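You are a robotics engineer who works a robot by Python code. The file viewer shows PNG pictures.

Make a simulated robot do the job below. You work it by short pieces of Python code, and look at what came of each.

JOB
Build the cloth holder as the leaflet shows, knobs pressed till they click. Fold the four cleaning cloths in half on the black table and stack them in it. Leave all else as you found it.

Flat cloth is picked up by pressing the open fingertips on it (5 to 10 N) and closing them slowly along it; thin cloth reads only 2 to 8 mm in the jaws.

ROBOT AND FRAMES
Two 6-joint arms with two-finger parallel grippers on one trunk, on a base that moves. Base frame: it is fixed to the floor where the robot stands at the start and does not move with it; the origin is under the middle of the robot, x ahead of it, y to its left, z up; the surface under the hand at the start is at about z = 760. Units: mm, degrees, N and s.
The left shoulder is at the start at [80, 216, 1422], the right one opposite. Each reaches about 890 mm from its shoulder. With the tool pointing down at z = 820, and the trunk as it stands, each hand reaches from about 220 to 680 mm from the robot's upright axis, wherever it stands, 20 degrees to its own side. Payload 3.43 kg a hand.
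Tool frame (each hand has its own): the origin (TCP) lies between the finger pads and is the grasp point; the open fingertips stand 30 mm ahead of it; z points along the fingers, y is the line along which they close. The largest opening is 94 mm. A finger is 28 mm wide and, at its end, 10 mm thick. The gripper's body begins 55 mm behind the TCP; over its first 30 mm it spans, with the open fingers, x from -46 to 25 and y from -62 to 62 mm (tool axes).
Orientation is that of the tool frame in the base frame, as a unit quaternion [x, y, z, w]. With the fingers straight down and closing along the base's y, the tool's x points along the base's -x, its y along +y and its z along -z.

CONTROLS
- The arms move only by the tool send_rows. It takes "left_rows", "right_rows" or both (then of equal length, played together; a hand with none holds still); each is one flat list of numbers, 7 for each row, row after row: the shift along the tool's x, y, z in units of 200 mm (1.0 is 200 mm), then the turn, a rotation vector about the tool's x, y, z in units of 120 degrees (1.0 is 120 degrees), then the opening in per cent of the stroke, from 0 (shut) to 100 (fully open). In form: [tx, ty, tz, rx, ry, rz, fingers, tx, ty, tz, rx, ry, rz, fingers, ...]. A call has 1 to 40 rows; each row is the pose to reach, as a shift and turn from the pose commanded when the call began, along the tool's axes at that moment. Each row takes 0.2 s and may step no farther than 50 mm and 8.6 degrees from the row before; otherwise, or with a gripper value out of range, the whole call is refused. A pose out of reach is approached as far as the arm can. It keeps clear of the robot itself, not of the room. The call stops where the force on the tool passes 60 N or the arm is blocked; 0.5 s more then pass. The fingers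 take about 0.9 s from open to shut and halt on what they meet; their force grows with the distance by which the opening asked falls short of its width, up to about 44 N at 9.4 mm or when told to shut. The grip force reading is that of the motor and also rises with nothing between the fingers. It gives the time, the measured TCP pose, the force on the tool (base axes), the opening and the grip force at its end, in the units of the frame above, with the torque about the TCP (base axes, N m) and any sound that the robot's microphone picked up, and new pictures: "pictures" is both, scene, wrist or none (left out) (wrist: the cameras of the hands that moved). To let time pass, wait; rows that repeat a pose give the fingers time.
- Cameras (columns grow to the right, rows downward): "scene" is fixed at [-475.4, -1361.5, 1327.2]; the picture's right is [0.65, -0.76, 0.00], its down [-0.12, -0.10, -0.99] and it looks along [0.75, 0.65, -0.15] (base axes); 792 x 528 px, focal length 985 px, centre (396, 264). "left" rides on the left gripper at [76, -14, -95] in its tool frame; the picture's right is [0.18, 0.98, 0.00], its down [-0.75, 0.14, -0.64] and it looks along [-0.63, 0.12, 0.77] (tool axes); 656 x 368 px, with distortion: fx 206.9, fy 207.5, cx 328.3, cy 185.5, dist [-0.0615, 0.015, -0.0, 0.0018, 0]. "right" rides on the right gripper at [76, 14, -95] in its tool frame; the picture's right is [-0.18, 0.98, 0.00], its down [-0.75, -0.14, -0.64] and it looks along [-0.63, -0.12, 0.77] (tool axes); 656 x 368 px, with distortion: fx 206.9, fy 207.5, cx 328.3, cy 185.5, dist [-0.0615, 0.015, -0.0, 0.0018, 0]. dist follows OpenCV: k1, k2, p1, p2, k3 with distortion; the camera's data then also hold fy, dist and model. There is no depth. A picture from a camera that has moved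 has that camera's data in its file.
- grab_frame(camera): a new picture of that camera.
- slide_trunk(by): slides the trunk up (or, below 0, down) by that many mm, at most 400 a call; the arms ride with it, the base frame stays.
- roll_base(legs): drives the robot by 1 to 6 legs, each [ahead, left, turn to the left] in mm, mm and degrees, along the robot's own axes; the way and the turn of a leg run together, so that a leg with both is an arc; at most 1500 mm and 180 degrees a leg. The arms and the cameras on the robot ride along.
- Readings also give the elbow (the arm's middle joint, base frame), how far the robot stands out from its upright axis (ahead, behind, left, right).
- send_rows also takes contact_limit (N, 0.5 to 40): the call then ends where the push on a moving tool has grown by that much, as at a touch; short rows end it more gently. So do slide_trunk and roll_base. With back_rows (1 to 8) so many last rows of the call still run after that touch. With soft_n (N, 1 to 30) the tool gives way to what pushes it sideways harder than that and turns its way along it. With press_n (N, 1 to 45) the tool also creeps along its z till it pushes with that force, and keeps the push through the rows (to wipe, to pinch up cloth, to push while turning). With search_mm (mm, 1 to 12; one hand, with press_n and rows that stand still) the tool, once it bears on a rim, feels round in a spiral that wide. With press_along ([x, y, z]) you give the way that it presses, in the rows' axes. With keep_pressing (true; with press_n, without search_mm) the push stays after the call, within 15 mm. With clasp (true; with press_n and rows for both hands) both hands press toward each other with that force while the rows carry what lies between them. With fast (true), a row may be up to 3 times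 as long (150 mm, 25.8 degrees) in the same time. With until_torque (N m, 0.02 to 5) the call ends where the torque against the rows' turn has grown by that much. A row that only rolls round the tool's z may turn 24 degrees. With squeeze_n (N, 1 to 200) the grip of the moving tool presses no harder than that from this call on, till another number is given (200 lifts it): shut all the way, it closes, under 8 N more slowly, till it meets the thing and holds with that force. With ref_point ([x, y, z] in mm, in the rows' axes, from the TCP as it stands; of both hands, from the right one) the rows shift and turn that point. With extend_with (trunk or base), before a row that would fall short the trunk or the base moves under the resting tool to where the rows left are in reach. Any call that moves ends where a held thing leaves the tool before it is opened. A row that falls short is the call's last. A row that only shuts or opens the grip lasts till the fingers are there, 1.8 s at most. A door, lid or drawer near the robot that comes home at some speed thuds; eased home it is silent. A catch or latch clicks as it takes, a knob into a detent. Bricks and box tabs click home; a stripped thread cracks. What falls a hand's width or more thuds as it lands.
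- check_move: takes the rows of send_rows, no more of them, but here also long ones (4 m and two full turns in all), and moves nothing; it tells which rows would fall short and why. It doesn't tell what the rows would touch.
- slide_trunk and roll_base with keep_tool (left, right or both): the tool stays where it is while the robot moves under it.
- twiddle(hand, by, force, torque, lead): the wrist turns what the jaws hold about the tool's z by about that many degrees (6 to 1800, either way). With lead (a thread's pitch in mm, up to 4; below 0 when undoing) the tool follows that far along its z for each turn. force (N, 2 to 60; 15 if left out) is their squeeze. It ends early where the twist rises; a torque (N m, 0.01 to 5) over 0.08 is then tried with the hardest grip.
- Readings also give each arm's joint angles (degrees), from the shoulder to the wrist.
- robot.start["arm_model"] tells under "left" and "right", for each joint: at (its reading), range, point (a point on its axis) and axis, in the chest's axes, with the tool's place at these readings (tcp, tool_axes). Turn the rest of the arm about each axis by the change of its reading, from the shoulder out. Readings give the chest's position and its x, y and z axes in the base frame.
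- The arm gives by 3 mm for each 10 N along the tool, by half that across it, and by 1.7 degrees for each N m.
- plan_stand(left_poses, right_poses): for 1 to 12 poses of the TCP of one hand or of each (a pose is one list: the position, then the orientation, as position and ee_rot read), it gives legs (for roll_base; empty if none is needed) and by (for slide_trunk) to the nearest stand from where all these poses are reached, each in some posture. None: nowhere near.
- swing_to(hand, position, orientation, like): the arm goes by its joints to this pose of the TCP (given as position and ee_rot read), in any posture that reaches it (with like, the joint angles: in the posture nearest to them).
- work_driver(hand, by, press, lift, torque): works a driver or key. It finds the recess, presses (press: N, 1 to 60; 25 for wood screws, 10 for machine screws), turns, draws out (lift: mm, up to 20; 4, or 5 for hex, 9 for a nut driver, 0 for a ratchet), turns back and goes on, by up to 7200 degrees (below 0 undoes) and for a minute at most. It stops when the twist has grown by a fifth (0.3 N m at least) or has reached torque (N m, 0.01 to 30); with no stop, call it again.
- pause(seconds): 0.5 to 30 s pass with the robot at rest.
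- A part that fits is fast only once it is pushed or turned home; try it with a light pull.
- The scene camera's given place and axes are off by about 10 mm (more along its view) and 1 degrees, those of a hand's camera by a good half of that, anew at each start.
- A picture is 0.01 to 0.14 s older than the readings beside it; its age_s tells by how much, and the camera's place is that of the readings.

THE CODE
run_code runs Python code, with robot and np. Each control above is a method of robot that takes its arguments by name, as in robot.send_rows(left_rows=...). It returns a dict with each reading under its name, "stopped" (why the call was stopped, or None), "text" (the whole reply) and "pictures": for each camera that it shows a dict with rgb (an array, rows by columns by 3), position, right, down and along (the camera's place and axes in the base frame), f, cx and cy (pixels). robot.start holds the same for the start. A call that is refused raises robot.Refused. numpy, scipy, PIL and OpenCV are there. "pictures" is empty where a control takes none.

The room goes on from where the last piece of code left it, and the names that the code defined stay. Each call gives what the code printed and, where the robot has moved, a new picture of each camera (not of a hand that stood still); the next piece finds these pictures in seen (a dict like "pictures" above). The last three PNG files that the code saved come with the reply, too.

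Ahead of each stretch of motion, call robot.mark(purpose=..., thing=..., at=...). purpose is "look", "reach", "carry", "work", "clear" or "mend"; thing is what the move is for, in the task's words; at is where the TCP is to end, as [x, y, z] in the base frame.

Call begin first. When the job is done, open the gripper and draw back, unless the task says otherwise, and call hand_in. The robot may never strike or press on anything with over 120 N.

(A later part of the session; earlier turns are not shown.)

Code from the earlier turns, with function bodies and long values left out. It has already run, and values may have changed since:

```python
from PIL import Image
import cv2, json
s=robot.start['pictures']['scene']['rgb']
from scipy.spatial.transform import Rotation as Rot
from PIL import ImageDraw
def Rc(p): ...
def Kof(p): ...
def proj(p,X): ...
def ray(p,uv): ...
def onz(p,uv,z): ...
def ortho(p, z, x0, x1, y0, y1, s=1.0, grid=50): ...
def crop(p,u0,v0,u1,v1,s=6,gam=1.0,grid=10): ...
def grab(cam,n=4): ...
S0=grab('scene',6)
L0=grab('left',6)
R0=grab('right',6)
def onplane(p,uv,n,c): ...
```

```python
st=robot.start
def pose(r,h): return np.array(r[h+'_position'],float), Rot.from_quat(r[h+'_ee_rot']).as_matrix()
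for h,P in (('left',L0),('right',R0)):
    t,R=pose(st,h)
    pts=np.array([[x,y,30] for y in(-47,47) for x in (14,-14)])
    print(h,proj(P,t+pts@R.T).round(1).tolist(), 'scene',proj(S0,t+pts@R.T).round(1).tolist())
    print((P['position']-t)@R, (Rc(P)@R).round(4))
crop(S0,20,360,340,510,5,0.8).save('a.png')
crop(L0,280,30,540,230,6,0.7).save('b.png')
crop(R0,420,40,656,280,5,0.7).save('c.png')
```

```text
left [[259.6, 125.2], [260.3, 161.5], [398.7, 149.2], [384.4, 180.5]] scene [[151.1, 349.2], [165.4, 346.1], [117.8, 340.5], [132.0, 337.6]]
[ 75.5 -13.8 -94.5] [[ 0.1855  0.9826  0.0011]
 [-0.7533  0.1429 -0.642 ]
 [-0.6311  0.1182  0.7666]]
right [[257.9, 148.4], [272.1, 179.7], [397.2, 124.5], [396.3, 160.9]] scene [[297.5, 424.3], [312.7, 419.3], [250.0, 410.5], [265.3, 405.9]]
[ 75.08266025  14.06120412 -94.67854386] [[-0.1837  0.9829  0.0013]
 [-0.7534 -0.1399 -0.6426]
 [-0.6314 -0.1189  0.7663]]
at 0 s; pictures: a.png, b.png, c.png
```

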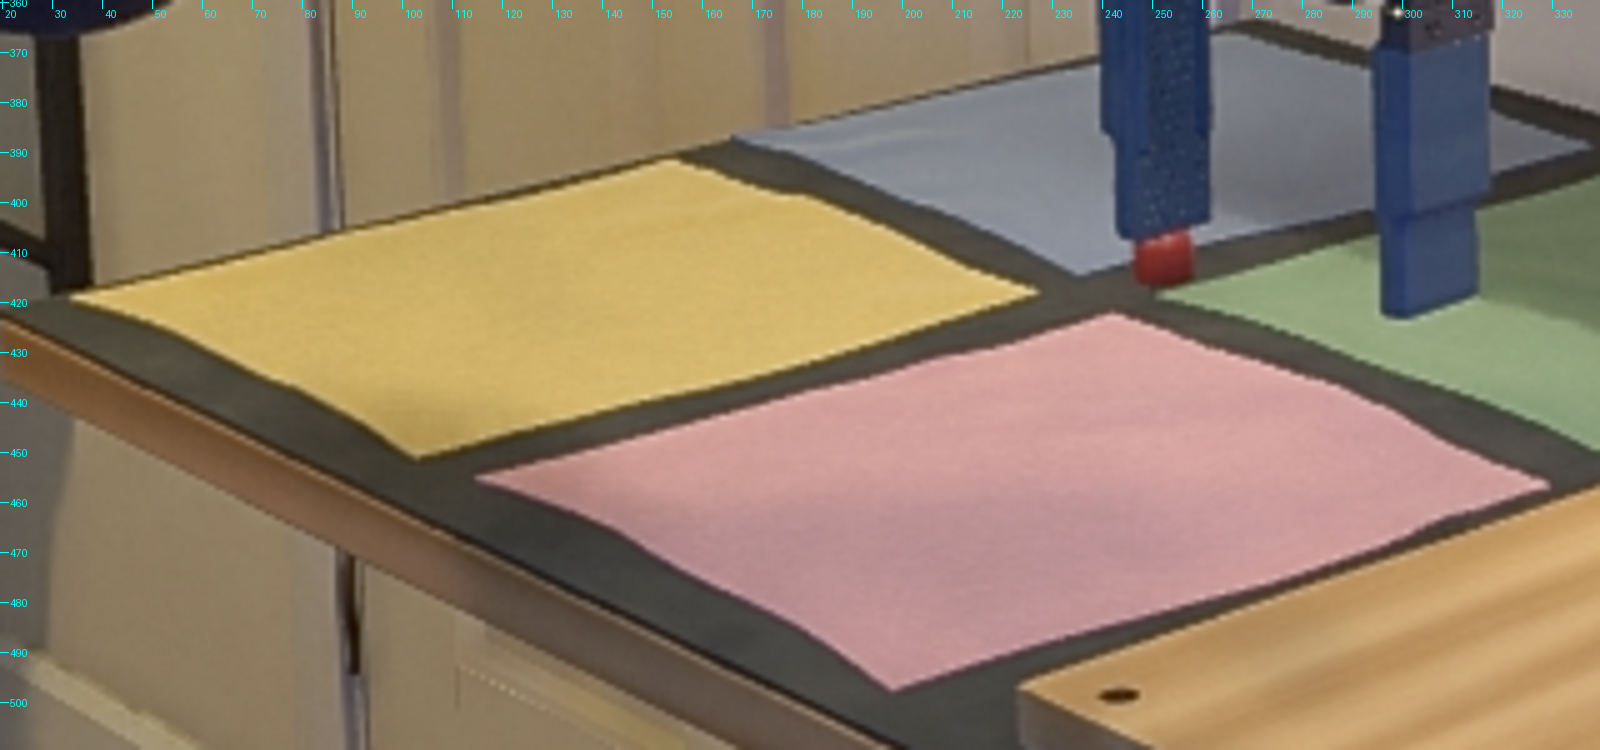

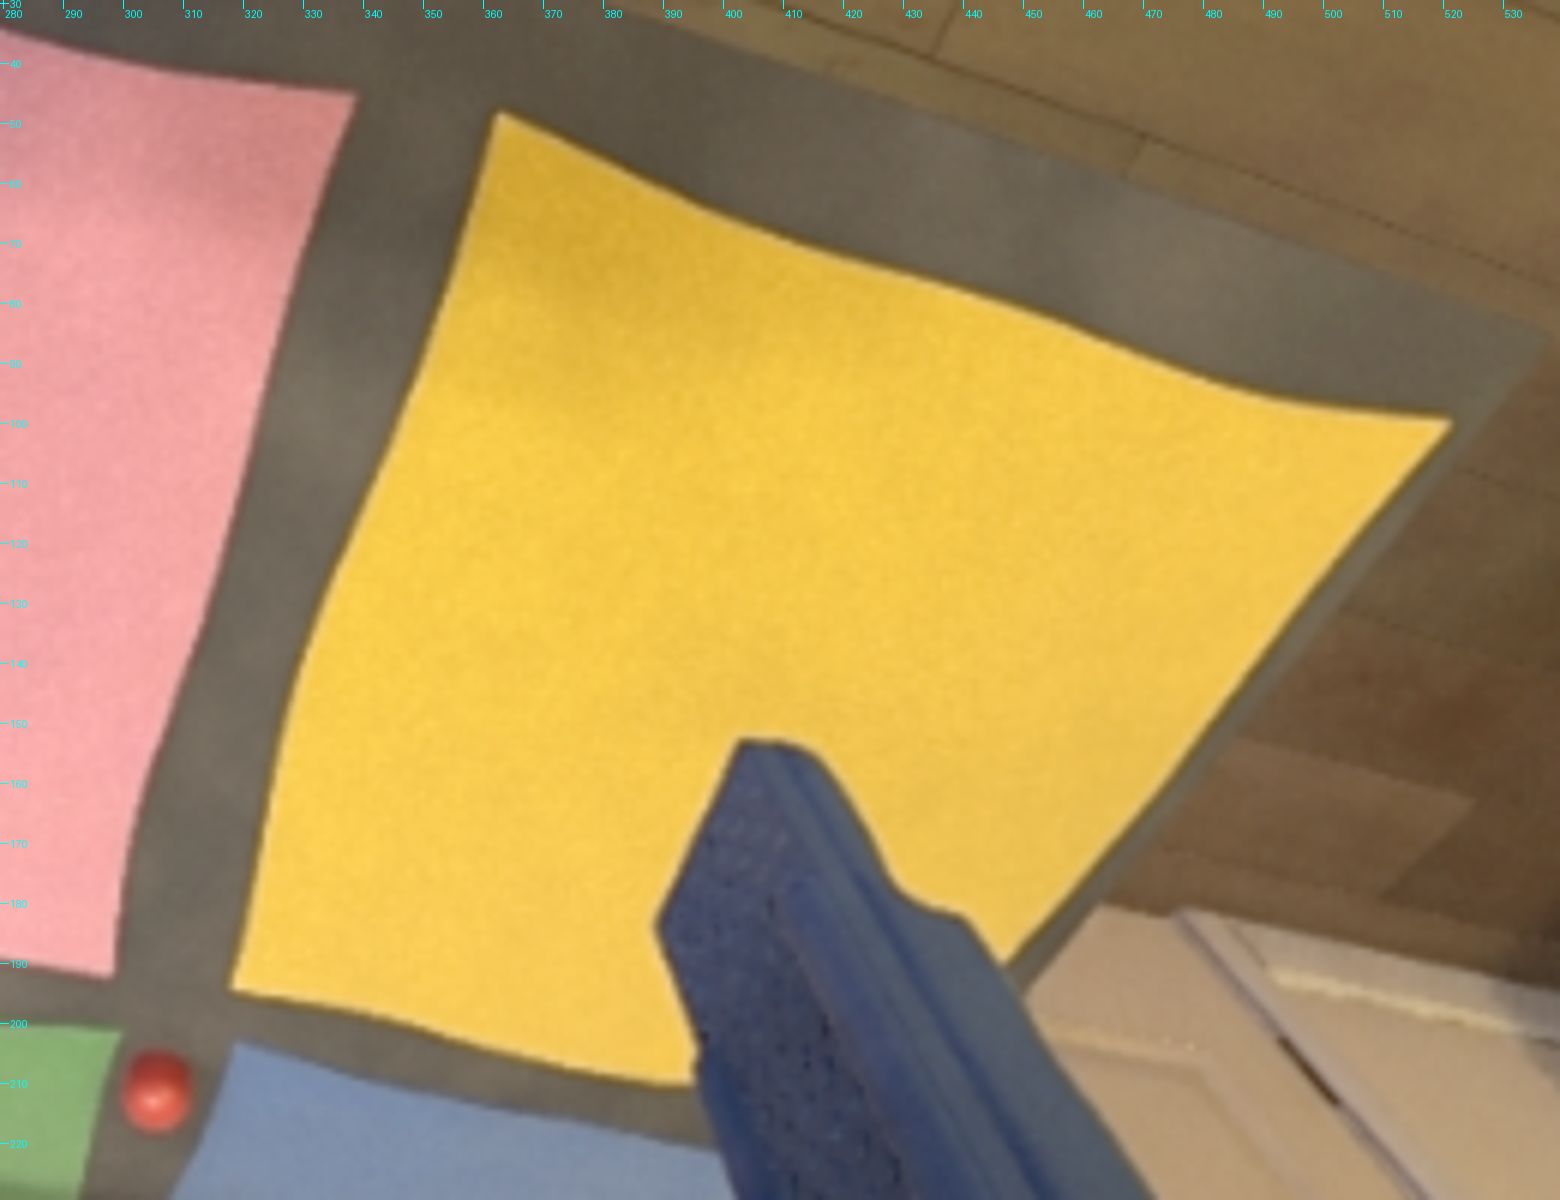

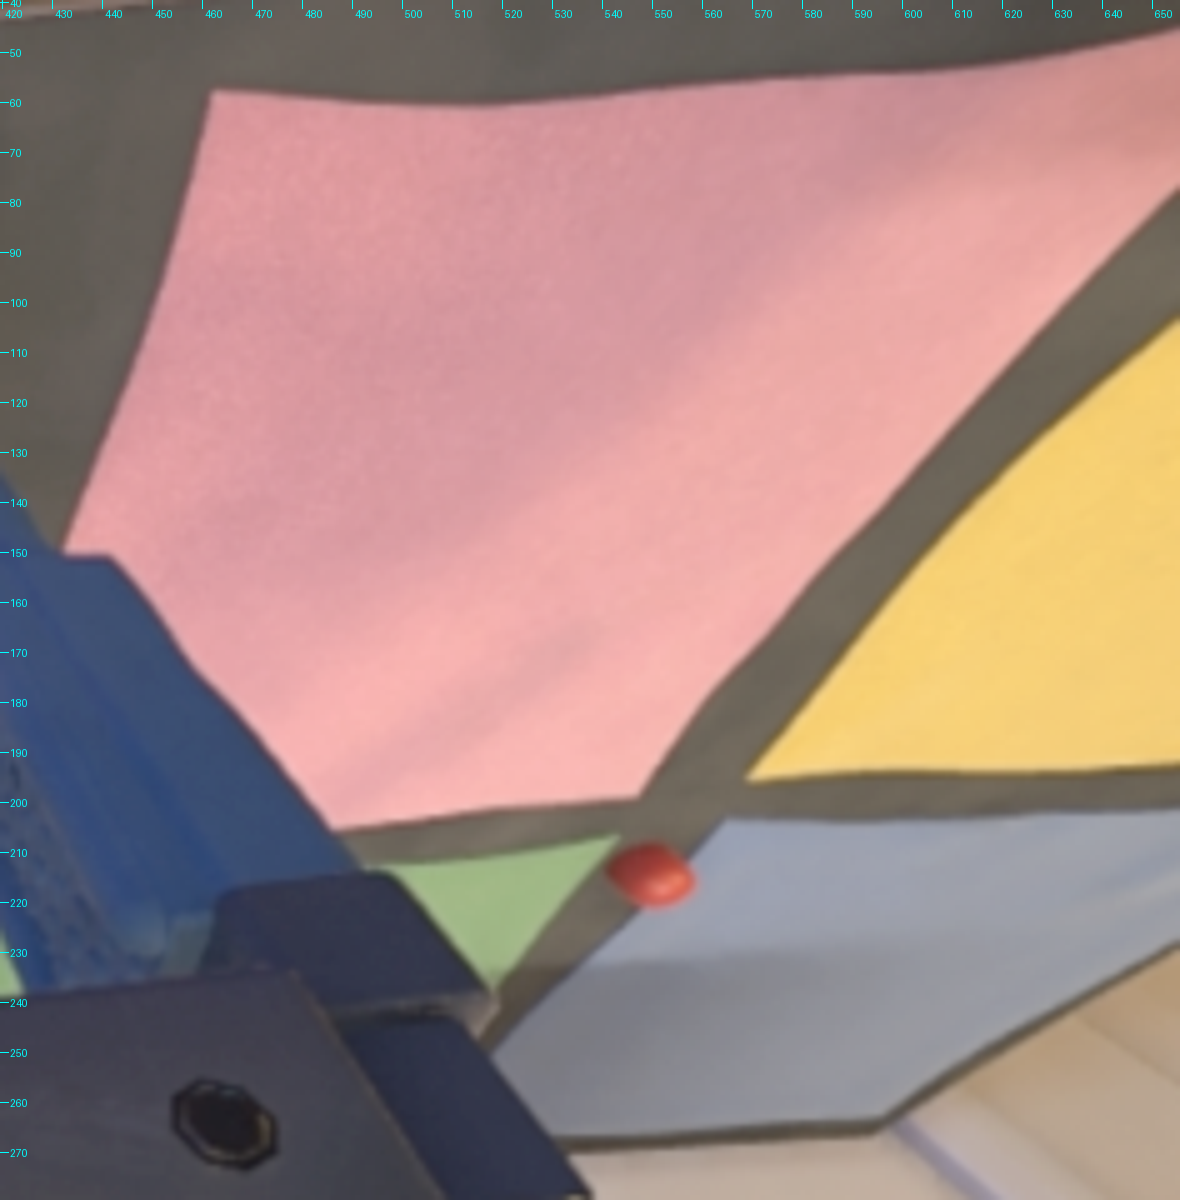

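```python
from scipy.optimize import least_squares
PICS={'S0':('scene',S0),'L0':('left',L0),'R0':('right',R0)}
OBS=[]
def add(pic,sig=0.5,**kw):
    for k,v in kw.items(): OBS.append((pic,k,np.array(v,float),sig))
def blob(p,uv,r=6,frac=0.5):
    g=p['rgb'].astype(float).mean(2); u,v=int(round(uv[0])),int(round(uv[1]))
    ru,rv=(r,r) if np.isscalar(r) else r
    a=g[v-rv:v+rv+1,u-ru:u+ru+1]; bg=np.median(np.r_[a[0],a[-1],a[:,0],a[:,-1]]); lo=a.min()
    w=np.clip((bg-a)/(bg-lo),0,1); w=np.clip((w-0.2)/0.5,0,1)
    yy,xx=np.mgrid[v-rv:v+rv+1,u-ru:u+ru+1]
    return np.array([(w*xx).sum(),(w*yy).sum()])/w.sum()
add('S0',0.3,B1=blob(S0,(393,446.4),(6,2)),B2=blob(S0,(456,467.3),(6,2)),B3=blob(S0,(243.3,498.5),(6,2)))
add('S0',0.4,RA1=(380.9,438.2),RA2=(434.0,420.3),RB1=(425.5,443.4),RB2=(484.3,465.1),P1=(473.1,376.9),P2=(493.5,382),P3=(514.8,387.6),P4=(537,393))
add('S0',0.7,c_y_nl=(33,419),c_y_nr=(102.6,451.6),c_y_fr=(228,417.8),c_y_fl=(153,391),c_p_nl=(114,455.2),c_p_nr=(198,497.8),c_p_fr=(330.5,456.5),c_p_fl=(242,421.7),c_b_nr=(235.5,414.8),c_b_nl=(165,387),c_g_nl=(249.5,418.6),c_g_nr=(342.3,450.8),c_b_fr=(339,388.8),c_g_fl=(351,391.3),Bc1=(387.5,440),Bc2=(476.2,468.6),Bc3=(223,496.7))
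add('R0',0.25,B1=blob(R0,(378.4,238),(4,3)),B2=blob(R0,(314.2,242.2),(4,3)),B3=blob(R0,(388.2,82),8),B4=blob(R0,(274.8,95.7),7))
add('R0',0.6,c_p_nr=(461.8,57.5),c_p_fl=(547.3,199.2),c_y_fr=(568.3,196),c_b_nr=(564.5,203),c_g_nl=(544,206.4),Bc3=(413.6,64.3),Bc4=(249.4,85.6),Bc2=(303.4,247.8),c_b_fl=(595.5,263))
add('L0',0.3,B1=blob(L0,(122,189.8),(5,4)),B2=blob(L0,(40.8,176.2),(6,4)),RB1=(133,209.6),RB2=(60.6,195.1))
add('L0',0.6,c_p_nl=(339.2,45),c_y_nr=(362.3,47.8),c_y_nl=(521.8,99.2),c_y_fr=(317.8,194.5),c_p_fl=(298.5,192.4),c_g_nl=(300,201.1),c_b_nr=(318.5,202.7),c_p_fr=(163,164.2),c_g_nr=(170.7,178),Bc1=(139.8,198.7),P4=(68.8,271.6),P3=(93.2,274.1))
# finger tip corners (tool frame)
FOBS=[('L0',(1,-1),(254.8,128.3)),('L0',(-1,-1),(256.3,164.5)),('L0',(1,1),(402.6,152.7)),('L0',(-1,1),(388.4,184)),
      ('R0',(1,1),(399.0,130.0)),('R0',(-1,1),(397.8,166.3)),('R0',(1,-1),(253,153.9)),('R0',(-1,-1),(267.3,185.2))]
HP={'L0':pose(st,'left'),'R0':pose(st,'right')}
CAL={c:np.zeros(6) for c in('scene','left','right')}
def corr(p,cam,cal=None):
    c=(CAL if cal is None else cal)[cam]; q=dict(p); R=Rc(p)
    q['position']=p['position']+c[:3]@R
    R2=Rot.from_rotvec(np.radians(c[3:])).as_matrix().T@R
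    q['right'],q['down'],q['along']=R2; return q
def tri(lst):
    A=np.zeros((3,3)); b=np.zeros(3)
    for p,uv in lst:
        d=ray(p,uv)[0]; M=np.eye(3)-np.outer(d,d); A+=M; b+=M@p['position']
    return np.linalg.solve(A,b)
PTS={}
def zgroup(n):
    if n.startswith('c_'): return 'cloth'
    if n.startswith('B'): return 'board'
    if n.startswith('R'): return 'rail'
    if n.startswith('P'): return 'post'
    return None
ZG={'cloth':761.,'board':780.,'rail':772.,'post':850.}
ZPRI={'cloth':(761,5)}
FG=np.array([14.,50.,30.])
def BA(verbose=True):
    global FG
    names=sorted({o[1] for o in OBS}); gs=list(ZG)
    for n in names:
        if n not in PTS:
            l=[(corr(PICS[o[0]][1],PICS[o[0]][0]),o[2]) for o in OBS if o[1]==n]
            PTS[n]=onz(l[0][0],l[0][1],ZG[zgroup(n)])[0] if zgroup(n) else tri(l)
    pk=[k for k in PICS if PICS[k][0]!='scene']
    x0=np.r_[CAL['scene'],CAL['left'],CAL['right'],FG,[ZG[g] for g in gs],np.zeros(6*len(pk)),np.concatenate([PTS[n] for n in names])]
    o1=21+len(gs); o2=o1+6*len(pk)
    byp={k:[o for o in OBS if o[0]==k] for k in PICS}
    def f(x,det=False):
        cal={'scene':x[:6],'left':x[6:12],'right':x[12:18]}; fg=x[18:21]; zg=dict(zip(gs,x[21:o1]))
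        X=dict(zip(names,x[o2:].reshape(-1,3))); pe=dict(zip(pk,x[o1:o2].reshape(-1,6)))
        r=[x[:6]/np.array([10,10,20,1,1,1]),x[6:12]/np.array([4,4,4,.7,.7,.7]),x[12:18]/np.array([4,4,4,.7,.7,.7]),(fg-[14,48,30])/np.array([1,3,1]),(x[o1:o2].reshape(-1,6)/np.array([.6,.6,.6,.08,.08,.08])).ravel()]
        r.append([(zg[g]-a)/b for g,(a,b) in ZPRI.items()]); D=[]
        for k,(c,p) in PICS.items():
            q0=corr(p,c,cal)
            for kk,(sx,sy),uv in FOBS:
                if kk==k:
                    t,R=HP[k]; e=proj(q0,t+R@(fg*[sx,sy,1]))-uv; r.append(e/0.5); D.append((k,'finger',e))
            if not byp[k]: continue
            q=corr(q0,c,{c:pe[k]}) if k in pe else q0
            e=proj(q,np.array([X[o[1]] for o in byp[k]]))-np.array([o[2] for o in byp[k]])
            r.append((e/np.array([o[3] for o in byp[k]])[:,None]).ravel())
            if det: D+=[(k,o[1],ee) for o,ee in zip(byp[k],e)]
        r.append([(X[n][2]-zg[zgroup(n)])/(0.7 if zgroup(n)=='cloth' else 0.2) for n in names if zgroup(n)])
        return D if det else np.concatenate(r)
    s=least_squares(f,x0,loss='soft_l1',f_scale=2,x_scale='jac',max_nfev=40); x=s.x
    CAL.update(scene=x[:6],left=x[6:12],right=x[12:18]); FG=x[18:21]; ZG.update(zip(gs,x[21:o1])); PTS.update(zip(names,x[o2:].reshape(-1,3)))
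    if verbose:
        print('cost',s.cost,{k:v.round(2).tolist() for k,v in CAL.items()},FG.round(1),{k:round(v,1) for k,v in ZG.items()})
        print([(a,b,e.round(1).tolist()) for a,b,e in f(x,True) if np.abs(e).max()>1])
        print({n:PTS[n].round(1).tolist() for n in names})
BA()
```

```text
cost 4.95122969180095 {'scene': [-2.16, -3.99, 3.58, -0.25, 0.17, 0.07], 'left': [-0.19, -0.84, 2.2, 0.66, 0.0, 0.47], 'right': [1.26, -3.49, 0.53, 0.12, 0.05, -0.27]} [13.9 49.2 29.8] {'cloth': np.float64(763.4), 'board': np.float64(783.8), 'rail': np.float64(773.9), 'post': np.float64(856.7)}
[]
{'B1': [694.4, -349.5, 783.8], 'B2': [685.6, -485.3, 783.8], 'B3': [391.9, -330.4, 783.8], 'B4': [383.4, -466.3, 783.8], 'Bc1': [711.7, -322.7, 783.8], 'Bc2': [700.8, -512.6, 783.8], 'Bc3': [377.6, -302.2, 783.8], 'Bc4': [366.1, -492.4, 783.8], 'P1': [907.2, -354.3, 856.7], 'P2': [903.7, -400.9, 856.7], 'P3': [899.1, -448.4, 856.7], 'P4': [895.7, -495.3, 856.7], 'RA1': [733.3, -288.6, 773.9], 'RA2': [868.3, -296.9, 773.9], 'RB1': [761.5, -363.2, 773.9], 'RB2': [743.2, -497.2, 774.0], 'c_b_fl': [954.7, 248.0, 763.4], 'c_b_fr': [928.7, -1.8, 763.4], 'c_b_nl': [706.0, 279.5, 763.4], 'c_b_nr': [678.9, 26.6, 763.3], 'c_g_fl': [931.5, -32.7, 763.4], 'c_g_nl': [681.1, -11.0, 763.3], 'c_g_nr': [666.1, -261.5, 763.4], 'c_p_fl': [658.8, -15.8, 763.5], 'c_p_fr': [634.3, -265.7, 763.5], 'c_p_nl': [406.7, 11.2, 763.4], 'c_p_nr': [383.4, -238.6, 763.4], 'c_y_fl': [672.6, 274.1, 763.4], 'c_y_fr': [657.5, 22.1, 763.4], 'c_y_nl': [419.2, 290.1, 763.4], 'c_y_nr': [404.3, 40.4, 763.4]}
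at 0 s; pictures: none, as the robot has not moved
```

```python
def C(k): return corr(PICS[k][1],PICS[k][0])
crop(L0,280,0,656,100,4,0.5).save('a.png'); crop(R0,0,0,656,110,2,0.5).save('b.png'); crop(S0,0,300,260,528,5,0.6).save('c.png')
print('table front',onz(C('S0'),[(20,422),(100,462),(198,509)],762).round(), onz(C('R0'),[(232,69),(330,54)],762).round(),onz(C('L0'),[(538,85),(400,35)],762).round())
print('table back',onz(C('S0'),[(266,364),(340,382),(456,414.5)],762).round())
def ori(tilt=0,yaw=0,roll=0):
    # tool pointing down, leaned so the fingers point forward by tilt, then yawed; roll about tool z
    R=Rot.from_euler('z',yaw,degrees=True)*Rot.from_euler('y',-tilt,degrees=True)*Rot.from_quat([0,1,0,0])*Rot.from_euler('z',roll,degrees=True)
    return R.as_matrix()
def Q(R): return Rot.from_matrix(R).as_quat().tolist()
for tilt in (0,20,30,45,60):
    R=ori(tilt,-4)
    poses=[[907,-354,815]+Q(R),[896,-495,815]+Q(R),[896,-495,860]+Q(R),[694,-350,815]+Q(R),[383,-466,815]+Q(R),[392,-330,815]+Q(R)]
    r=robot.plan_stand(right_poses=poses); print(tilt,R[:,2].round(2),r['text'])
```

```text
table front [[ 397.  296.  762.]
 [ 375.    4.  762.]
 [ 359. -269.  762.]] [[ 347. -515.  762.]
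 [ 354. -393.  762.]] [[398. 300. 762.]
 [383.  82. 762.]]
table back [[ 968.  263.  762.]
 [ 970.   35.  762.]
 [ 951. -284.  762.]]
0 [ 0.  0. -1.] legs: [[150.0, -525.0, 0.0], [0.0, 0.0, 60.0]]
by: -100.0
20 [ 0.34 -0.02 -0.94] legs: [[150.0, -525.0, 0.0], [0.0, 0.0, 60.0]]
by: -100.0
30 [ 0.5  -0.03 -0.87] legs: [[150.0, -600.0, 0.0], [0.0, 0.0, 90.0]]
by: -100.0
45 [ 0.71 -0.05 -0.71] legs: [[75.0, -375.0, 0.0], [0.0, 0.0, 30.0]]
by: -200.0
60 [ 0.86 -0.06 -0.5 ] legs: None
by: None
at 0 s; pictures: scene, a.png, b.png, c.png
```

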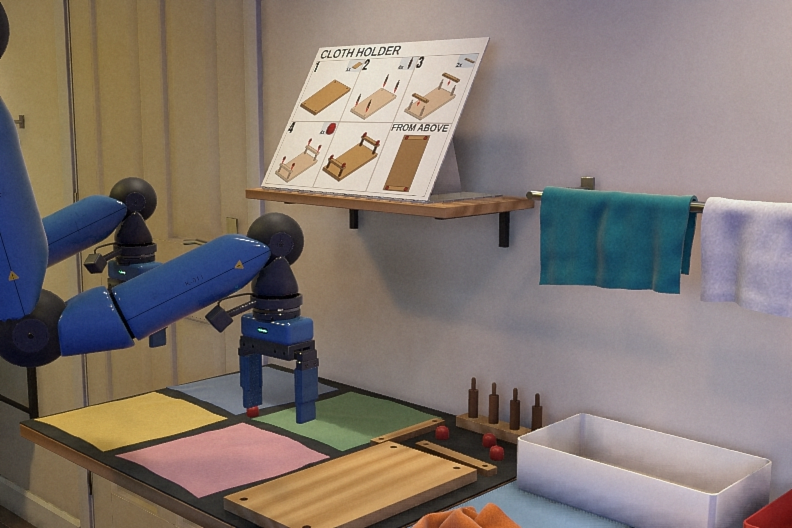

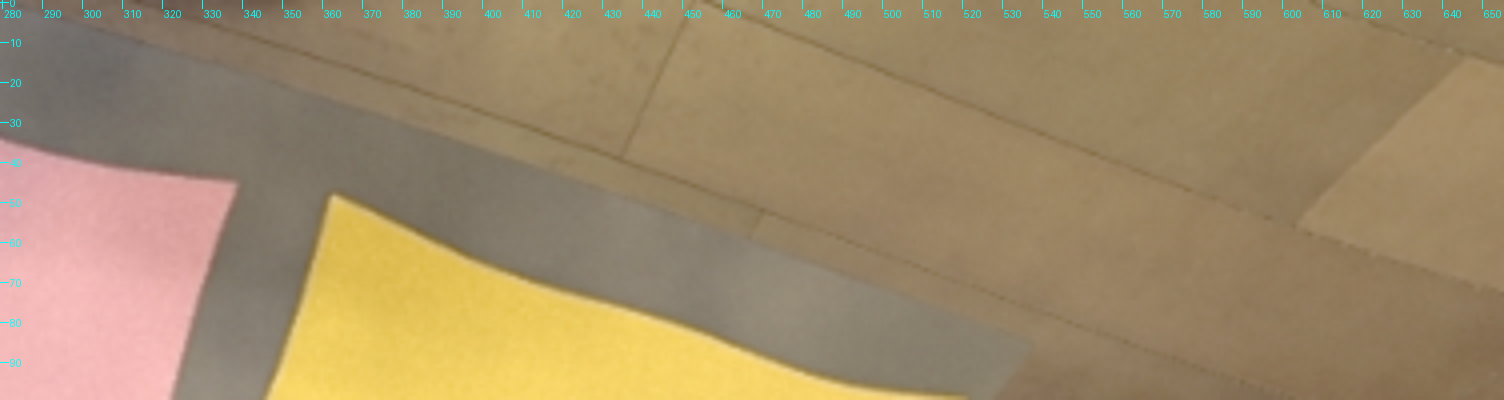

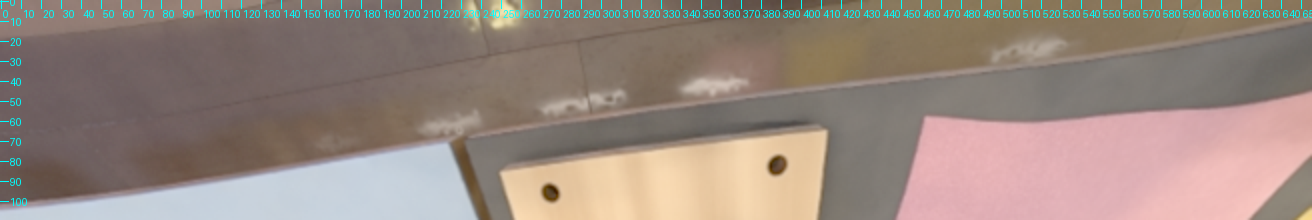

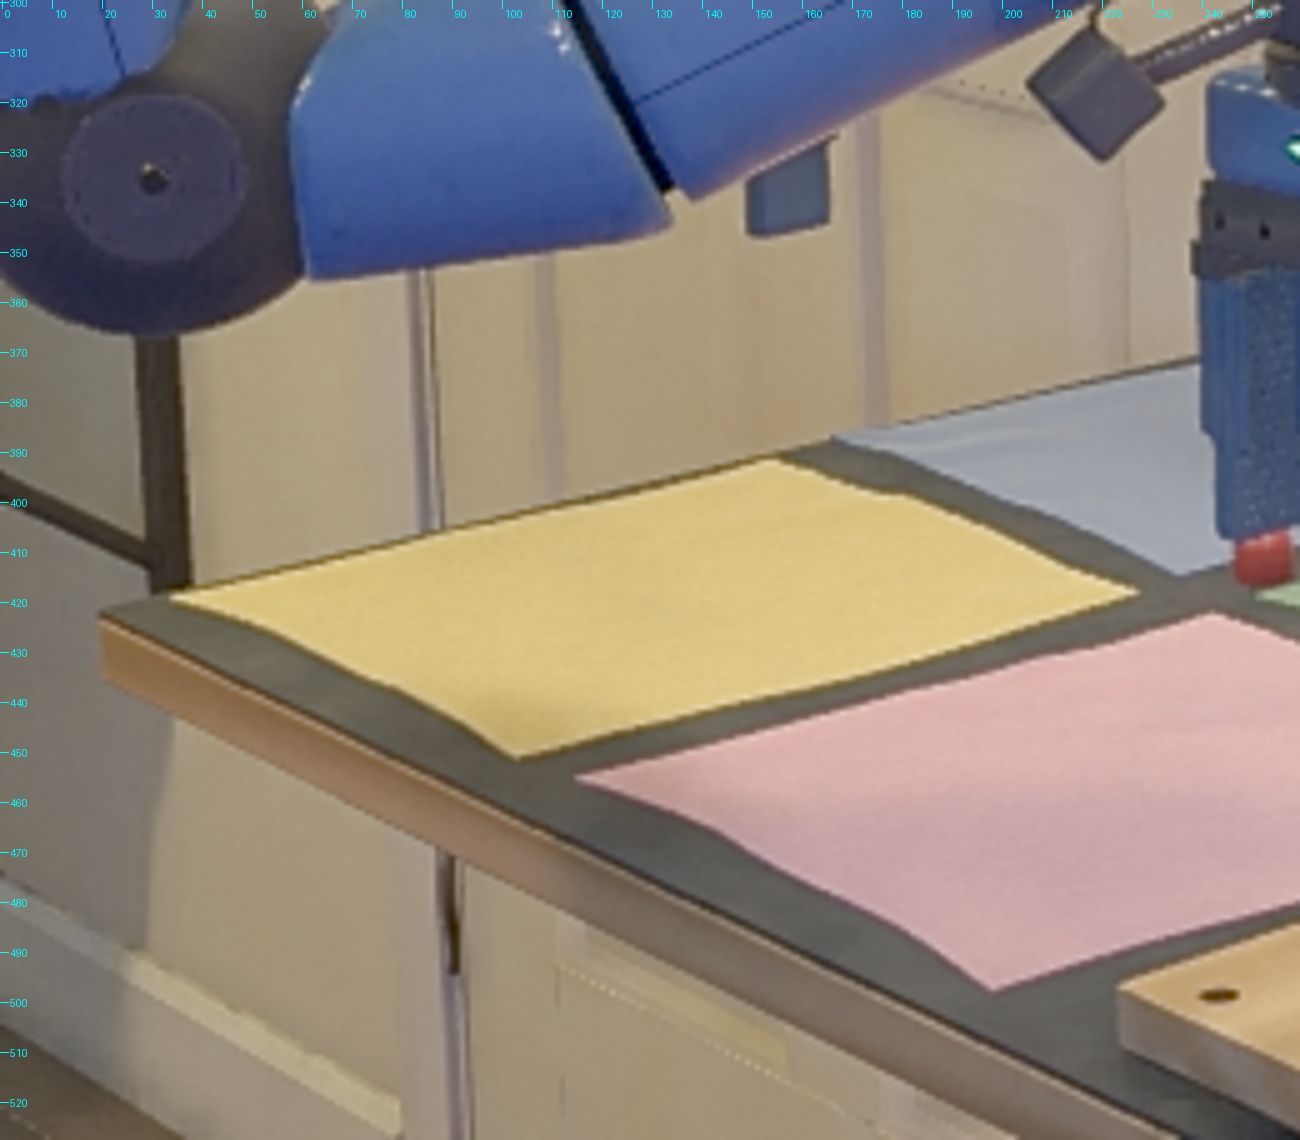

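```python
S=C('S0')
wn=np.array([1,-0.062,0]); 
print('wall c',onz(S,[(266,364),(340,382),(456,414.5)],762)@wn, 'posts',[PTS['P%d'%i]@wn for i in (1,2,3,4)])
wc=968
a=onplane(S,[(533,200),(533,208),(504,247),(354,228),(588,180)],wn,wc); print(a.round())
print('shelf',onz(S,[(246,190),(442,209)],a[0,2]).round())
for c in (wc-50,wc-70,wc-90): print('towel',onplane(S,[(530,195),(542,187),(541,284),(680,293)],wn,c).round().tolist())
b=onz(S,[(518,487)],762)[0]; print('tub bottom',b); tp=onplane(S,[(518,438)],wn,b@wn)[0]; print(tp, onz(S,[(580,413),(770,461),(715,495)],tp[2]).round())
print('knobs',onz(S,[(441.6,437.3),(488.8,445),(496.2,458),(252.2,415.2)],762.5).round(1))
AM=robot.start['arm_model']; JI=[0,1,3,4,5,6]
def fk(h,q):
    m=AM[h]; R=np.eye(3); t=np.zeros(3); pts=[]
    for i in range(7):
        p=np.array(m['point'][i]); pts.append(R@p+t); a=np.array(m['axis'][i])
        if not a.any(): continue
        Ri=Rot.from_rotvec(a/np.linalg.norm(a)*np.radians(q[i]-m['at'][i])).as_matrix()
        t=t+R@(p-Ri@p); R=R@Ri
    return R@np.array(m['tcp'])+t, R@np.array(m['tool_axes']).T, np.array(pts)
def ik(h,P,R,chest,q0=None):
    # chest: x,y,z,heading
    Rz=Rot.from_euler('z',chest[3],degrees=True).as_matrix(); Pc=Rz.T@(np.array(P,float)-chest[:3]); Rr=Rz.T@R
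    m=AM[h]; rg=np.array(m['range'])[JI]; q=np.array(m['at'] if q0 is None else q0,float)
    def f(x):
        q[JI]=x; t,Rt,_=fk(h,q); return np.r_[t-Pc,200*Rot.from_matrix(Rr.T@Rt).as_rotvec()]
    s=least_squares(f,np.clip(q[JI],rg[:,0]+.01,rg[:,1]-.01),bounds=(rg[:,0],rg[:,1]),max_nfev=60); q[JI]=s.x
    pts=fk(h,q)[2]@Rz.T+chest[:3]
    return q.copy(),np.linalg.norm(s.fun),pts[3],pts[5]
np.set_printoptions(suppress=True,precision=1,linewidth=160)
for ch in ([150,-150,1321,0],[120,-150,1300,0],[180,-120,1321,0]):
    print(ch)
    for P,R in (([903,-354,822],ori(25,-4)),([892,-495,822],ori(25,-15)),([892,-495,860],ori(25,-15)),([688,-350,822],ori(25,-4)),([680,-485,822],ori(25,-15)),([392,-330,822],ori(25,-4)),([392,-330,822],ori(25,60)),([392,-330,822],ori(25,-90)),([383,-466,822],ori(25,-4)),([383,-466,822],ori(25,-60)),([392,-330,870],ori(0,0)),([383,-466,900],ori(0,0)),([850,-440,795],ori(0,0)),([695,8,795],ori(0,30))):
        q,e,el,w=ik('right',P,R,np.array(ch,float)); print(P,q,round(e,1),el,w)
```

```text
wall c [951.74173255 967.55737939 968.42402594] posts [np.float64(929.2056531313228), np.float64(928.5101236470362), np.float64(926.911689438291), np.float64(926.4159127676731)]
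[[ 940. -451. 1176.]
 [ 940. -451. 1162.]
 [ 944. -391. 1090.]
 [ 967.  -11. 1091.]
 [ 933. -559. 1215.]]
shelf [[ 762.   77. 1176.]
 [ 723. -425. 1176.]]
towel [[888.0, -478.0, 1189.0], [887.0, -502.0, 1204.0], [887.0, -504.0, 1045.0], [871.0, -751.0, 1062.0]]
towel [[868.0, -492.0, 1191.0], [866.0, -515.0, 1206.0], [866.0, -517.0, 1049.0], [851.0, -760.0, 1066.0]]
towel [[847.0, -505.0, 1194.0], [845.0, -528.0, 1207.0], [845.0, -530.0, 1054.0], [830.0, -770.0, 1071.0]]
tub bottom [ 726.65579769 -571.80801611  762.        ]
[ 726.76710446 -570.01274576  838.97690895] [[ 895. -578.  839.]
 [ 875. -894.  839.]
 [ 706. -885.  839.]]
knobs [[ 830.1 -344.2  762.5]
 [ 851.  -429.8  762.5]
 [ 807.3 -475.6  762.5]
 [ 698.9    2.   762.5]]
[150, -150, 1321, 0]
[903, -354, 822] [ -1.7  43.6   0.   39.2  -2.8 -58.    6.7] 0.0 [ 506.2 -357.2 1084.2] [ 816.6 -348.  1007.8]
[892, -495, 822] [ 10.5  44.    0.   38.4  -2.3 -57.5   5.3] 0.0 [ 503.6 -416.2 1086.3] [ 808.3 -472.6 1007.8]
[892, -495, 860] [ 10.5  42.    0.   49.   -2.1 -66.2   4.9] 0.0 [ 495.4 -414.7 1076.9] [ 808.3 -472.6 1045.8]
[688, -350, 822] [ -3.3   3.    0.  102.   -3.1 -80.2   7.2] 0.0 [ 285.8 -362.3  961.2] [ 601.6 -344.  1007.8]
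[680, -485, 822] [ 14.8   4.1   0.  100.7  -0.1 -79.8   0.2] 0.0 [ 290.4 -381.6  962.3] [ 596.3 -462.6 1007.8]
[392, -330, 822] [-28.8 -45.3   0.  136.2 -14.1 -70.   35.1] 0.0 [  26.7 -477.  1040. ] [ 305.6 -324.  1007.8]
[392, -330, 822] [ 18.4 -38.1   0.  133.8  24.5 -90.3 -77.1] 0.0 [  45.4 -304.2 1013. ] [ 348.7 -405.1 1007.8]
[392, -330, 822] [ -36.7  -24.9    0.   126.9  -22.  -115.   119.5] 3.7 [ 134.6 -436.5  976.8] [ 389.8 -246.2 1006.8]
[383, -466, 822] [ 54.7 -39.9   0.  134.4  19.5 -78.8 -51.9] 0.0 [ 112.1 -199.1 1019.2] [ 296.5 -460.  1007.8]
[383, -466, 822] [ 13.  -40.4   0.  134.6 -18.5 -77.3  48.4] 0.0 [  28.5 -319.  1021.1] [ 339.7 -391.  1007.8]
[392, -330, 870] [ -12.4  -28.6    0.   141.5    0.  -113.    12.4] 0.0 [  92.2 -395.7  985.2] [ 392. -330. 1075.]
[383, -466, 900] [  33.3  -26.4    0.   144.7   -0.  -115.   -33.3] 13.5 [ 122.6 -295.2  980.2] [ 371.1 -458.3 1098. ]
[850, -440, 795] [  6.8  56.6   0.   12.5   0.  -66.5  -6.9] 13.7 [ 550.3 -404.  1152.6] [ 831.7 -437.9 1004.5]
[695, 8, 795] [-38.8  48.5   0.   28.2   0.  -76.7   8.8] 0.0 [ 460.6 -180.2 1108.9] [ 695.    8. 1000.]
[120, -150, 1300, 0]
[903, -354, 822] [ -1.6  55.7   0.   19.1  -3.1 -50.    7.1] 0.0 [ 519.8 -356.4 1126.6] [ 816.6 -348.  1007.8]
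[892, -495, 822] [ 10.   57.    0.   16.4  -2.8 -48.5   6.4] 0.0 [ 519.  -421.7 1134. ] [ 808.3 -472.6 1007.8]
[892, -495, 860] [ 10.   50.2   0.   37.2  -2.4 -62.5   5.7] 0.0 [ 497.5 -417.9 1097. ] [ 808.3 -472.6 1045.8]
[688, -350, 822] [ -3.1   8.2   0.   99.4  -3.  -82.8   6.8] 0.0 [ 288.2 -360.8  946.8] [ 601.6 -344.  1007.8]
[680, -485, 822] [ 13.7   9.1   0.   98.2  -0.5 -82.4   1.2] 0.0 [ 291.2 -387.9  948.3] [ 596.3 -462.6 1007.8]
[392, -330, 822] [-21.5 -40.3   0.  138.4 -10.8 -75.5  26.1] 0.0 [   8.1 -440.9  999.7] [ 305.6 -324.  1007.8]
[392, -330, 822] [ 14.9 -32.6   0.  135.1  24.2 -95.1 -71.1] 0.0 [  41.3 -323.5  974.8] [ 348.7 -405.1 1007.8]
[392, -330, 822] [ -31.8  -21.7    0.   128.   -23.6 -115.   112.7] 12.6 [ 115.2 -417.9  949.7] [ 383.2 -252.  1003.6]
[383, -466, 822] [ 44.3 -36.1   0.  136.7  16.  -81.4 -40. ] 0.0 [  68.3 -237.2  985.6] [ 296.5 -460.  1007.8]
[383, -466, 822] [ 10.3 -34.8   0.  136.2 -18.9 -84.9  48.7] 0.0 [  26.2 -334.   981.4] [ 339.7 -391.  1007.8]
[392, -330, 870] [ -10.5  -24.1    0.   141.8    0.  -115.    10.5] 11.1 [  87.3 -386.3  954.3] [ 380.7 -332.1 1069.2]
[383, -466, 900] [  28.7  -23.3    0.   145.2   -0.  -115.   -28.8] 28.4 [ 103.9 -312.9  952.7] [ 357.4 -452.  1089.1]
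[850, -440, 795] [  6.5  58.8   0.   12.5   0.  -66.3  -6.5] 26.7 [ 526.9 -403.  1144.4] [ 814.  -435.9 1007.7]
[695, 8, 795] [-37.   58.2   0.   12.5   0.  -70.    7. ] 3.8 [ 461.3 -168.2 1141. ] [ 690.9    4.9 1001.2]
[180, -120, 1321, 0]
[903, -354, 822] [  1.3  35.3   0.   54.3  -1.3 -64.7   3. ] 0.0 [ 499.3 -340.9 1046.8] [ 816.6 -348.  1007.8]
[892, -495, 822] [ 14.   37.3   0.   50.7  -0.5 -63.1   1.1] 0.0 [ 501.6 -395.9 1055.6] [ 808.3 -472.6 1007.8]
[892, -495, 860] [ 14.   36.6   0.   58.9  -0.4 -70.5   1. ] 0.0 [ 498.2 -395.1 1052.3] [ 808.3 -472.6 1045.8]
[688, -350, 822] [  1.4  -1.7   0.  107.4  -1.1 -80.7   2.5] 0.0 [ 285.9 -336.2  957.8] [ 601.6 -344.  1007.8]
[680, -485, 822] [ 20.7   1.1   0.  104.3   2.4 -80.4  -5.6] 0.0 [ 300.6 -350.9  959.5] [ 596.3 -462.6 1007.8]
[392, -330, 822] [-14.2 -52.7   0.  137.7  -8.6 -61.4  20.8] 0.0 [   1.9 -400.8 1072.2] [ 305.6 -324.  1007.8]
[392, -330, 822] [ 38.  -40.4   0.  134.6  24.9 -97.3 -95.5] 0.0 [  97.1 -208.3 1021. ] [ 348.7 -405.1 1007.8]
[392, -330, 822] [ -34.9  -31.6    0.   130.9  -22.1 -112.6  118.7] 0.0 [ 130.1 -426.   993. ] [ 392.1 -243.3 1007.8]
[383, -466, 822] [ 73.5 -37.3   0.  133.4  23.3 -87.2 -68.8] 0.0 [ 206.  -153.4 1010.3] [ 296.5 -460.  1007.8]
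[383, -466, 822] [ 34.7 -43.3   0.  135.6 -11.1 -69.8  27. ] 0.0 [  77.7 -209.2 1032. ] [ 339.7 -391.  1007.8]
[392, -330, 870] [  -2.4  -35.3    0.   144.8    0.  -109.5    2.4] 0.0 [  80.5 -343.  1004.1] [ 392. -330. 1075.]
[383, -466, 900] [  46.6  -27.     0.   145.1   -0.  -115.   -46.7] 12.7 [ 169.4 -239.8  981.5] [ 373.7 -456.3 1098.4]
[850, -440, 795] [ 10.   50.2   0.   24.8   0.  -75.  -10. ] 0.0 [ 557.3 -388.2 1117.8] [ 850.  -440.1 1000. ]
[695, 8, 795] [-38.3  35.    0.   53.5   0.  -88.5   8.3] 0.0 [ 446.6 -188.1 1045.4] [ 695.    8. 1000.]
at 0 s; pictures: none, as the robot has not moved
```

```python
R=ori(0,0)
for x in (750,800,850,880,910,950,1000,1100):
    r=robot.plan_stand(right_poses=[[x,-616,795]+Q(R)],left_poses=[[x,-184,795]+Q(R)]); print(x,r['text'].replace('\n',' '))
for x in (800,850,880,910,950,1000):
    r=robot.plan_stand(right_poses=[[x,-216,795]+Q(R)],left_poses=[[x,216,795]+Q(R)]); print(x,r['text'].replace('\n',' '))
```

```text
750 legs: [[225.0, -225.0, 0.0]] by: -200.0
800 legs: [[225.0, -375.0, 0.0]] by: -200.0
850 legs: [[225.0, -375.0, 0.0]] by: -200.0
880 legs: [[225.0, -225.0, 0.0]] by: -300.0
910 legs: None by: None
950 legs: None by: None
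1000 legs: None by: None
1100 legs: None by: None
800 legs: [[225.0, 0.0, 0.0]] by: -200.0
850 legs: [[225.0, 0.0, 0.0]] by: -200.0
880 legs: [[525.0, 450.0, 0.0], [0.0, 0.0, -15.0]] by: -200.0
910 legs: [[525.0, 450.0, 0.0], [0.0, 0.0, -15.0]] by: -200.0
950 legs: [[600.0, 450.0, 0.0], [0.0, 0.0, -15.0]] by: -200.0
1000 legs: [[600.0, 450.0, 0.0], [0.0, 0.0, -15.0]] by: -200.0
at 0 s; pictures: scene
```

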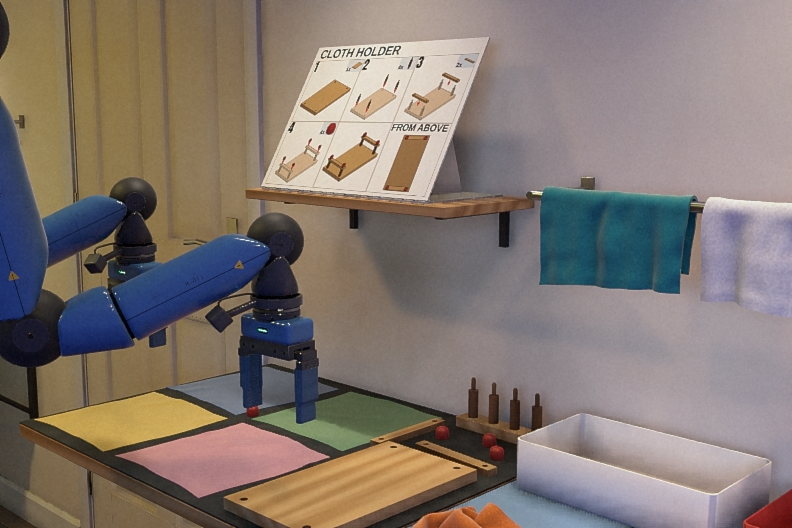

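```python
def tk(P,R,d): return np.array(P,float)-R[:,2]*d
T=[('P1',[902,-354,826],ori(25,-4)),('P4',[891,-495,826],ori(25,-4)),('P4up',[891,-495,865],ori(25,-4)),('B1',[689,-350,826],ori(25,-4)),('B2',[681,-485,826],ori(25,-4)),
('B3',[388,-333,826],ori(25,20)),('B3up',[388,-333,870],ori(25,20)),('B4',[380,-463,826],ori(25,-40)),('B4up',[380,-463,870],ori(25,-40)),('B4',[380,-463,826],ori(25,-4)),
('RB',[752,-430,795],ori(0,82)),('RB',[752,-430,795],ori(0,-98)),('RA',[800,-293,795],ori(0,-4)),('nearrail',[388,-398,890],ori(0,86)),('nearrail',[388,-398,890],ori(0,-94)),('farrail',[690,-417,890],ori(0,86)),
('K1',[830,-344,797],ori(0,-4)),('K2',[851,-430,797],ori(0,-4)),('K2',[846,-430,797],ori(15,-4)),('K3',[807,-476,797],ori(0,-4)),('kB4',[383,-466,900],ori(0,-4)),('kB4',[383,-466,900],ori(15,-4)),('kB3',[392,-330,900],ori(0,-4)),('kB3',[392,-330,900],ori(15,-4))]
for ch in ([150,-230,1331,0],):
    ch=np.array(ch,float)
    for n,P,R in T:
        q,e,el,w=ik('right',P,R,ch)
        Pe=np.array(P)-ch[:3]+np.array([0,0,1421.4])
        t,Rt=pose(st,'right')
        row=list((Pe-t)@Rt/200)+list(np.degrees(Rot.from_matrix(Rt.T@R).as_rotvec())/120)+[50]
        try: tx=robot.check_move(right_rows=row)['text']
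        except Exception as ex: tx=str(ex)
        print(n,q,round(e,1),el,w,'|',tx.replace('\n',' ')[:260])
```

```text
P1 [ -9.5  46.9   0.   31.8  -6.9 -54.5  16.3] 0.0 [ 515.6 -397.9 1110.4] [ 815.6 -348.  1011.8] | every row is in reach
P4 [  4.3  40.6   0.   43.6   0.2 -59.3  -0.4] 0.0 [ 493.2 -465.4 1080.4] [ 804.6 -489.  1011.8] | every row is in reach
P4up [  4.3  39.2   0.   53.4   0.1 -67.6  -0.3] 0.0 [ 486.6 -464.9 1073.6] [ 804.6 -489.  1050.8] | every row is in reach
B1 [-15.2   5.1   0.   98.4  -8.1 -79.9  19. ] 0.0 [ 296.3 -427.4  973.5] [ 602.6 -344.  1011.8] | every row is in reach
B2 [  5.2   1.9   0.  102.2   0.5 -79.1  -1.2] 0.0 [ 278.9 -450.   970.3] [ 594.6 -479.  1011.8] | every row is in reach
B3 [-47.2 -40.3   0.  133.5 -11.8 -71.1  28.8] 0.0 [  89.7 -596.8 1030.8] [ 306.6 -362.6 1011.8] | every row is in reach
B3up [-47.2 -40.2   0.  141.4 -11.3 -78.9  27.2] 0.0 [  90.  -596.4 1030.5] [ 306.6 -362.6 1055.8] | every row is in reach
B4 [-24.5 -44.1   0.  134.8 -22.8 -80.1  66.4] 0.0 [  24.4 -539.3 1045.3] [ 313.6 -407.3 1011.8] | every row is in reach
B4up [-24.5 -44.5   0.  142.8 -22.4 -87.2  63.4] 0.0 [  22.9 -539.9 1046.5] [ 313.6 -407.3 1055.8] | every row is in reach
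B4 [ 10.2 -49.2   0.  136.    2.9 -62.   -7. ] 0.0 [ -16.5 -401.4 1066.4] [ 293.6 -457.  1011.8] | right hand would fall short: row 1 (row 1: the arm would meet the robot's body; short by 133.0 mm and 14.0 degrees; another posture of the arm reaches the last pose; with extend_with the robot looks for a place from which the rows are in reach)
RB [ -1.7  28.3   0.   63.1   0.  -91.3 -80.3] 0.0 [ 433.8 -439.5 1029.5] [ 752.1 -430.1 1000. ] | every row is in reach
RB [ -1.7  28.3   0.   63.1   0.  -91.3  99.7] 0.0 [ 433.8 -439.4 1029.5] [ 752.1 -430.  1000. ] | every row is in reach
RA [-15.   47.1   0.   29.1   0.  -76.2  19. ] 0.0 [ 510.6 -370.4 1111.7] [ 800. -293. 1000.] | every row is in reach
nearrail [ -16.7  -28.1    0.   143.2    0.  -115.   -69.3] 0.1 [  97.3 -485.3  994.1] [ 388.  -398.1 1094.9] | right hand would fall short: row 1 (row 1: joint 5 at its end (1 is at the shoulder); short by 219.0 mm and 66.0 degrees; another posture of the arm reaches the last pose; with extend_with the robot looks for a place from which the rows are in reach)
nearrail [ -16.7  -28.1    0.   143.2    0.  -115.   110.7] 0.1 [  97.4 -485.4  994.1] [ 387.9 -398.  1094.9] | right hand would fall short: row 1 (row 1: joint 5 at its end (1 is at the shoulder); short by 216.0 mm and 71.0 degrees; another posture of the arm reaches the last pose; with extend_with the robot looks for a place from which the rows are in reach)
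farrail [  -3.5   19.4    0.    94.2    0.  -113.6  -82.5] 0.0 [ 384.8 -435.9 1001.7] [ 690.1 -417.1 1095. ] | every row is in reach
K1 [ -9.6  55.6   0.   12.5   0.  -66.9  13.6] 6.0 [ 545.2 -392.1 1157. ] [ 822.1 -345.4 1004.1] | right hand would fall short: row 1 (row 1: the arm is stretched; short by 9.0 mm and 0.0 degrees; the last pose is in reach with the trunk moved by -150.0 mm; with extend_with the robot looks for a place from which the rows are in reach)
K2 [ -1.4  55.9   0.   12.5   0.  -65.6   5.4] 14.4 [ 550.4 -437.5 1158.5] [ 831.8 -430.5 1006.9] | right hand would fall short: row 1 (row 1: the arm is stretched; short by 23.0 mm and 0.0 degrees; the last pose is in reach with the trunk moved by -50.0 mm; with extend_with the robot looks for a place from which the rows are in reach)
K2 [ -2.   38.    0.   45.3  -1.7 -68.4   6.4] 0.0 [ 482.1 -436.9 1068.6] [ 793.1 -426.3  995. ] | every row is in reach
K3 [  3.   41.9   0.   39.5   0.  -81.4   1. ] 0.0 [ 499.  -459.7 1086.3] [ 807. -476. 1002.] | every row is in reach
kB4 [   7.6  -30.3    0.   145.9    0.  -115.    -3.6] 2.7 [  80.4 -425.6  999.5] [ 380.  -465.7 1103.7] | right hand would fall short: row 1 (row 1: joint 5 at its end (1 is at the shoulder); short by 191.0 mm and 3.0 degrees; the last pose is in reach with the trunk moved by 50.0 mm; with extend_with the robot looks for a place from which the rows are in reach)
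kB4 [  9.7 -40.2   0.  147.    1.6 -92.5  -5.5] 13.0 [  27.1 -410.9 1030.4] [ 337.3 -464.  1086.9] | right hand would fall short: row 1 (row 1: the arm would meet the robot's body; short by 92.0 mm and 6.0 degrees; the last pose is in reach with the trunk moved by 50.0 mm; with extend_with the robot looks for a place from which the rows are in reach)
kB3 [ -35.5  -23.5    0.   141.2    0.  -115.    39.5] 11.2 [ 139.6 -509.8  984.1] [ 382.6 -336.7 1099.1] | right hand would fall short: row 1 (row 1: joint 5 at its end (1 is at the shoulder); short by 282.0 mm and 4.0 degrees; the last pose is in reach with the trunk moved by 50.0 mm; with extend_with the robot looks for a place from which the rows are in reach)
kB3 [ -47.5  -28.6    0.   144.   -12.1 -105.6   47.2] 0.0 [ 134.5 -549.5  995.3] [ 339.1 -326.3 1098. ] | every row is in reach
at 0 s; pictures: scene
```

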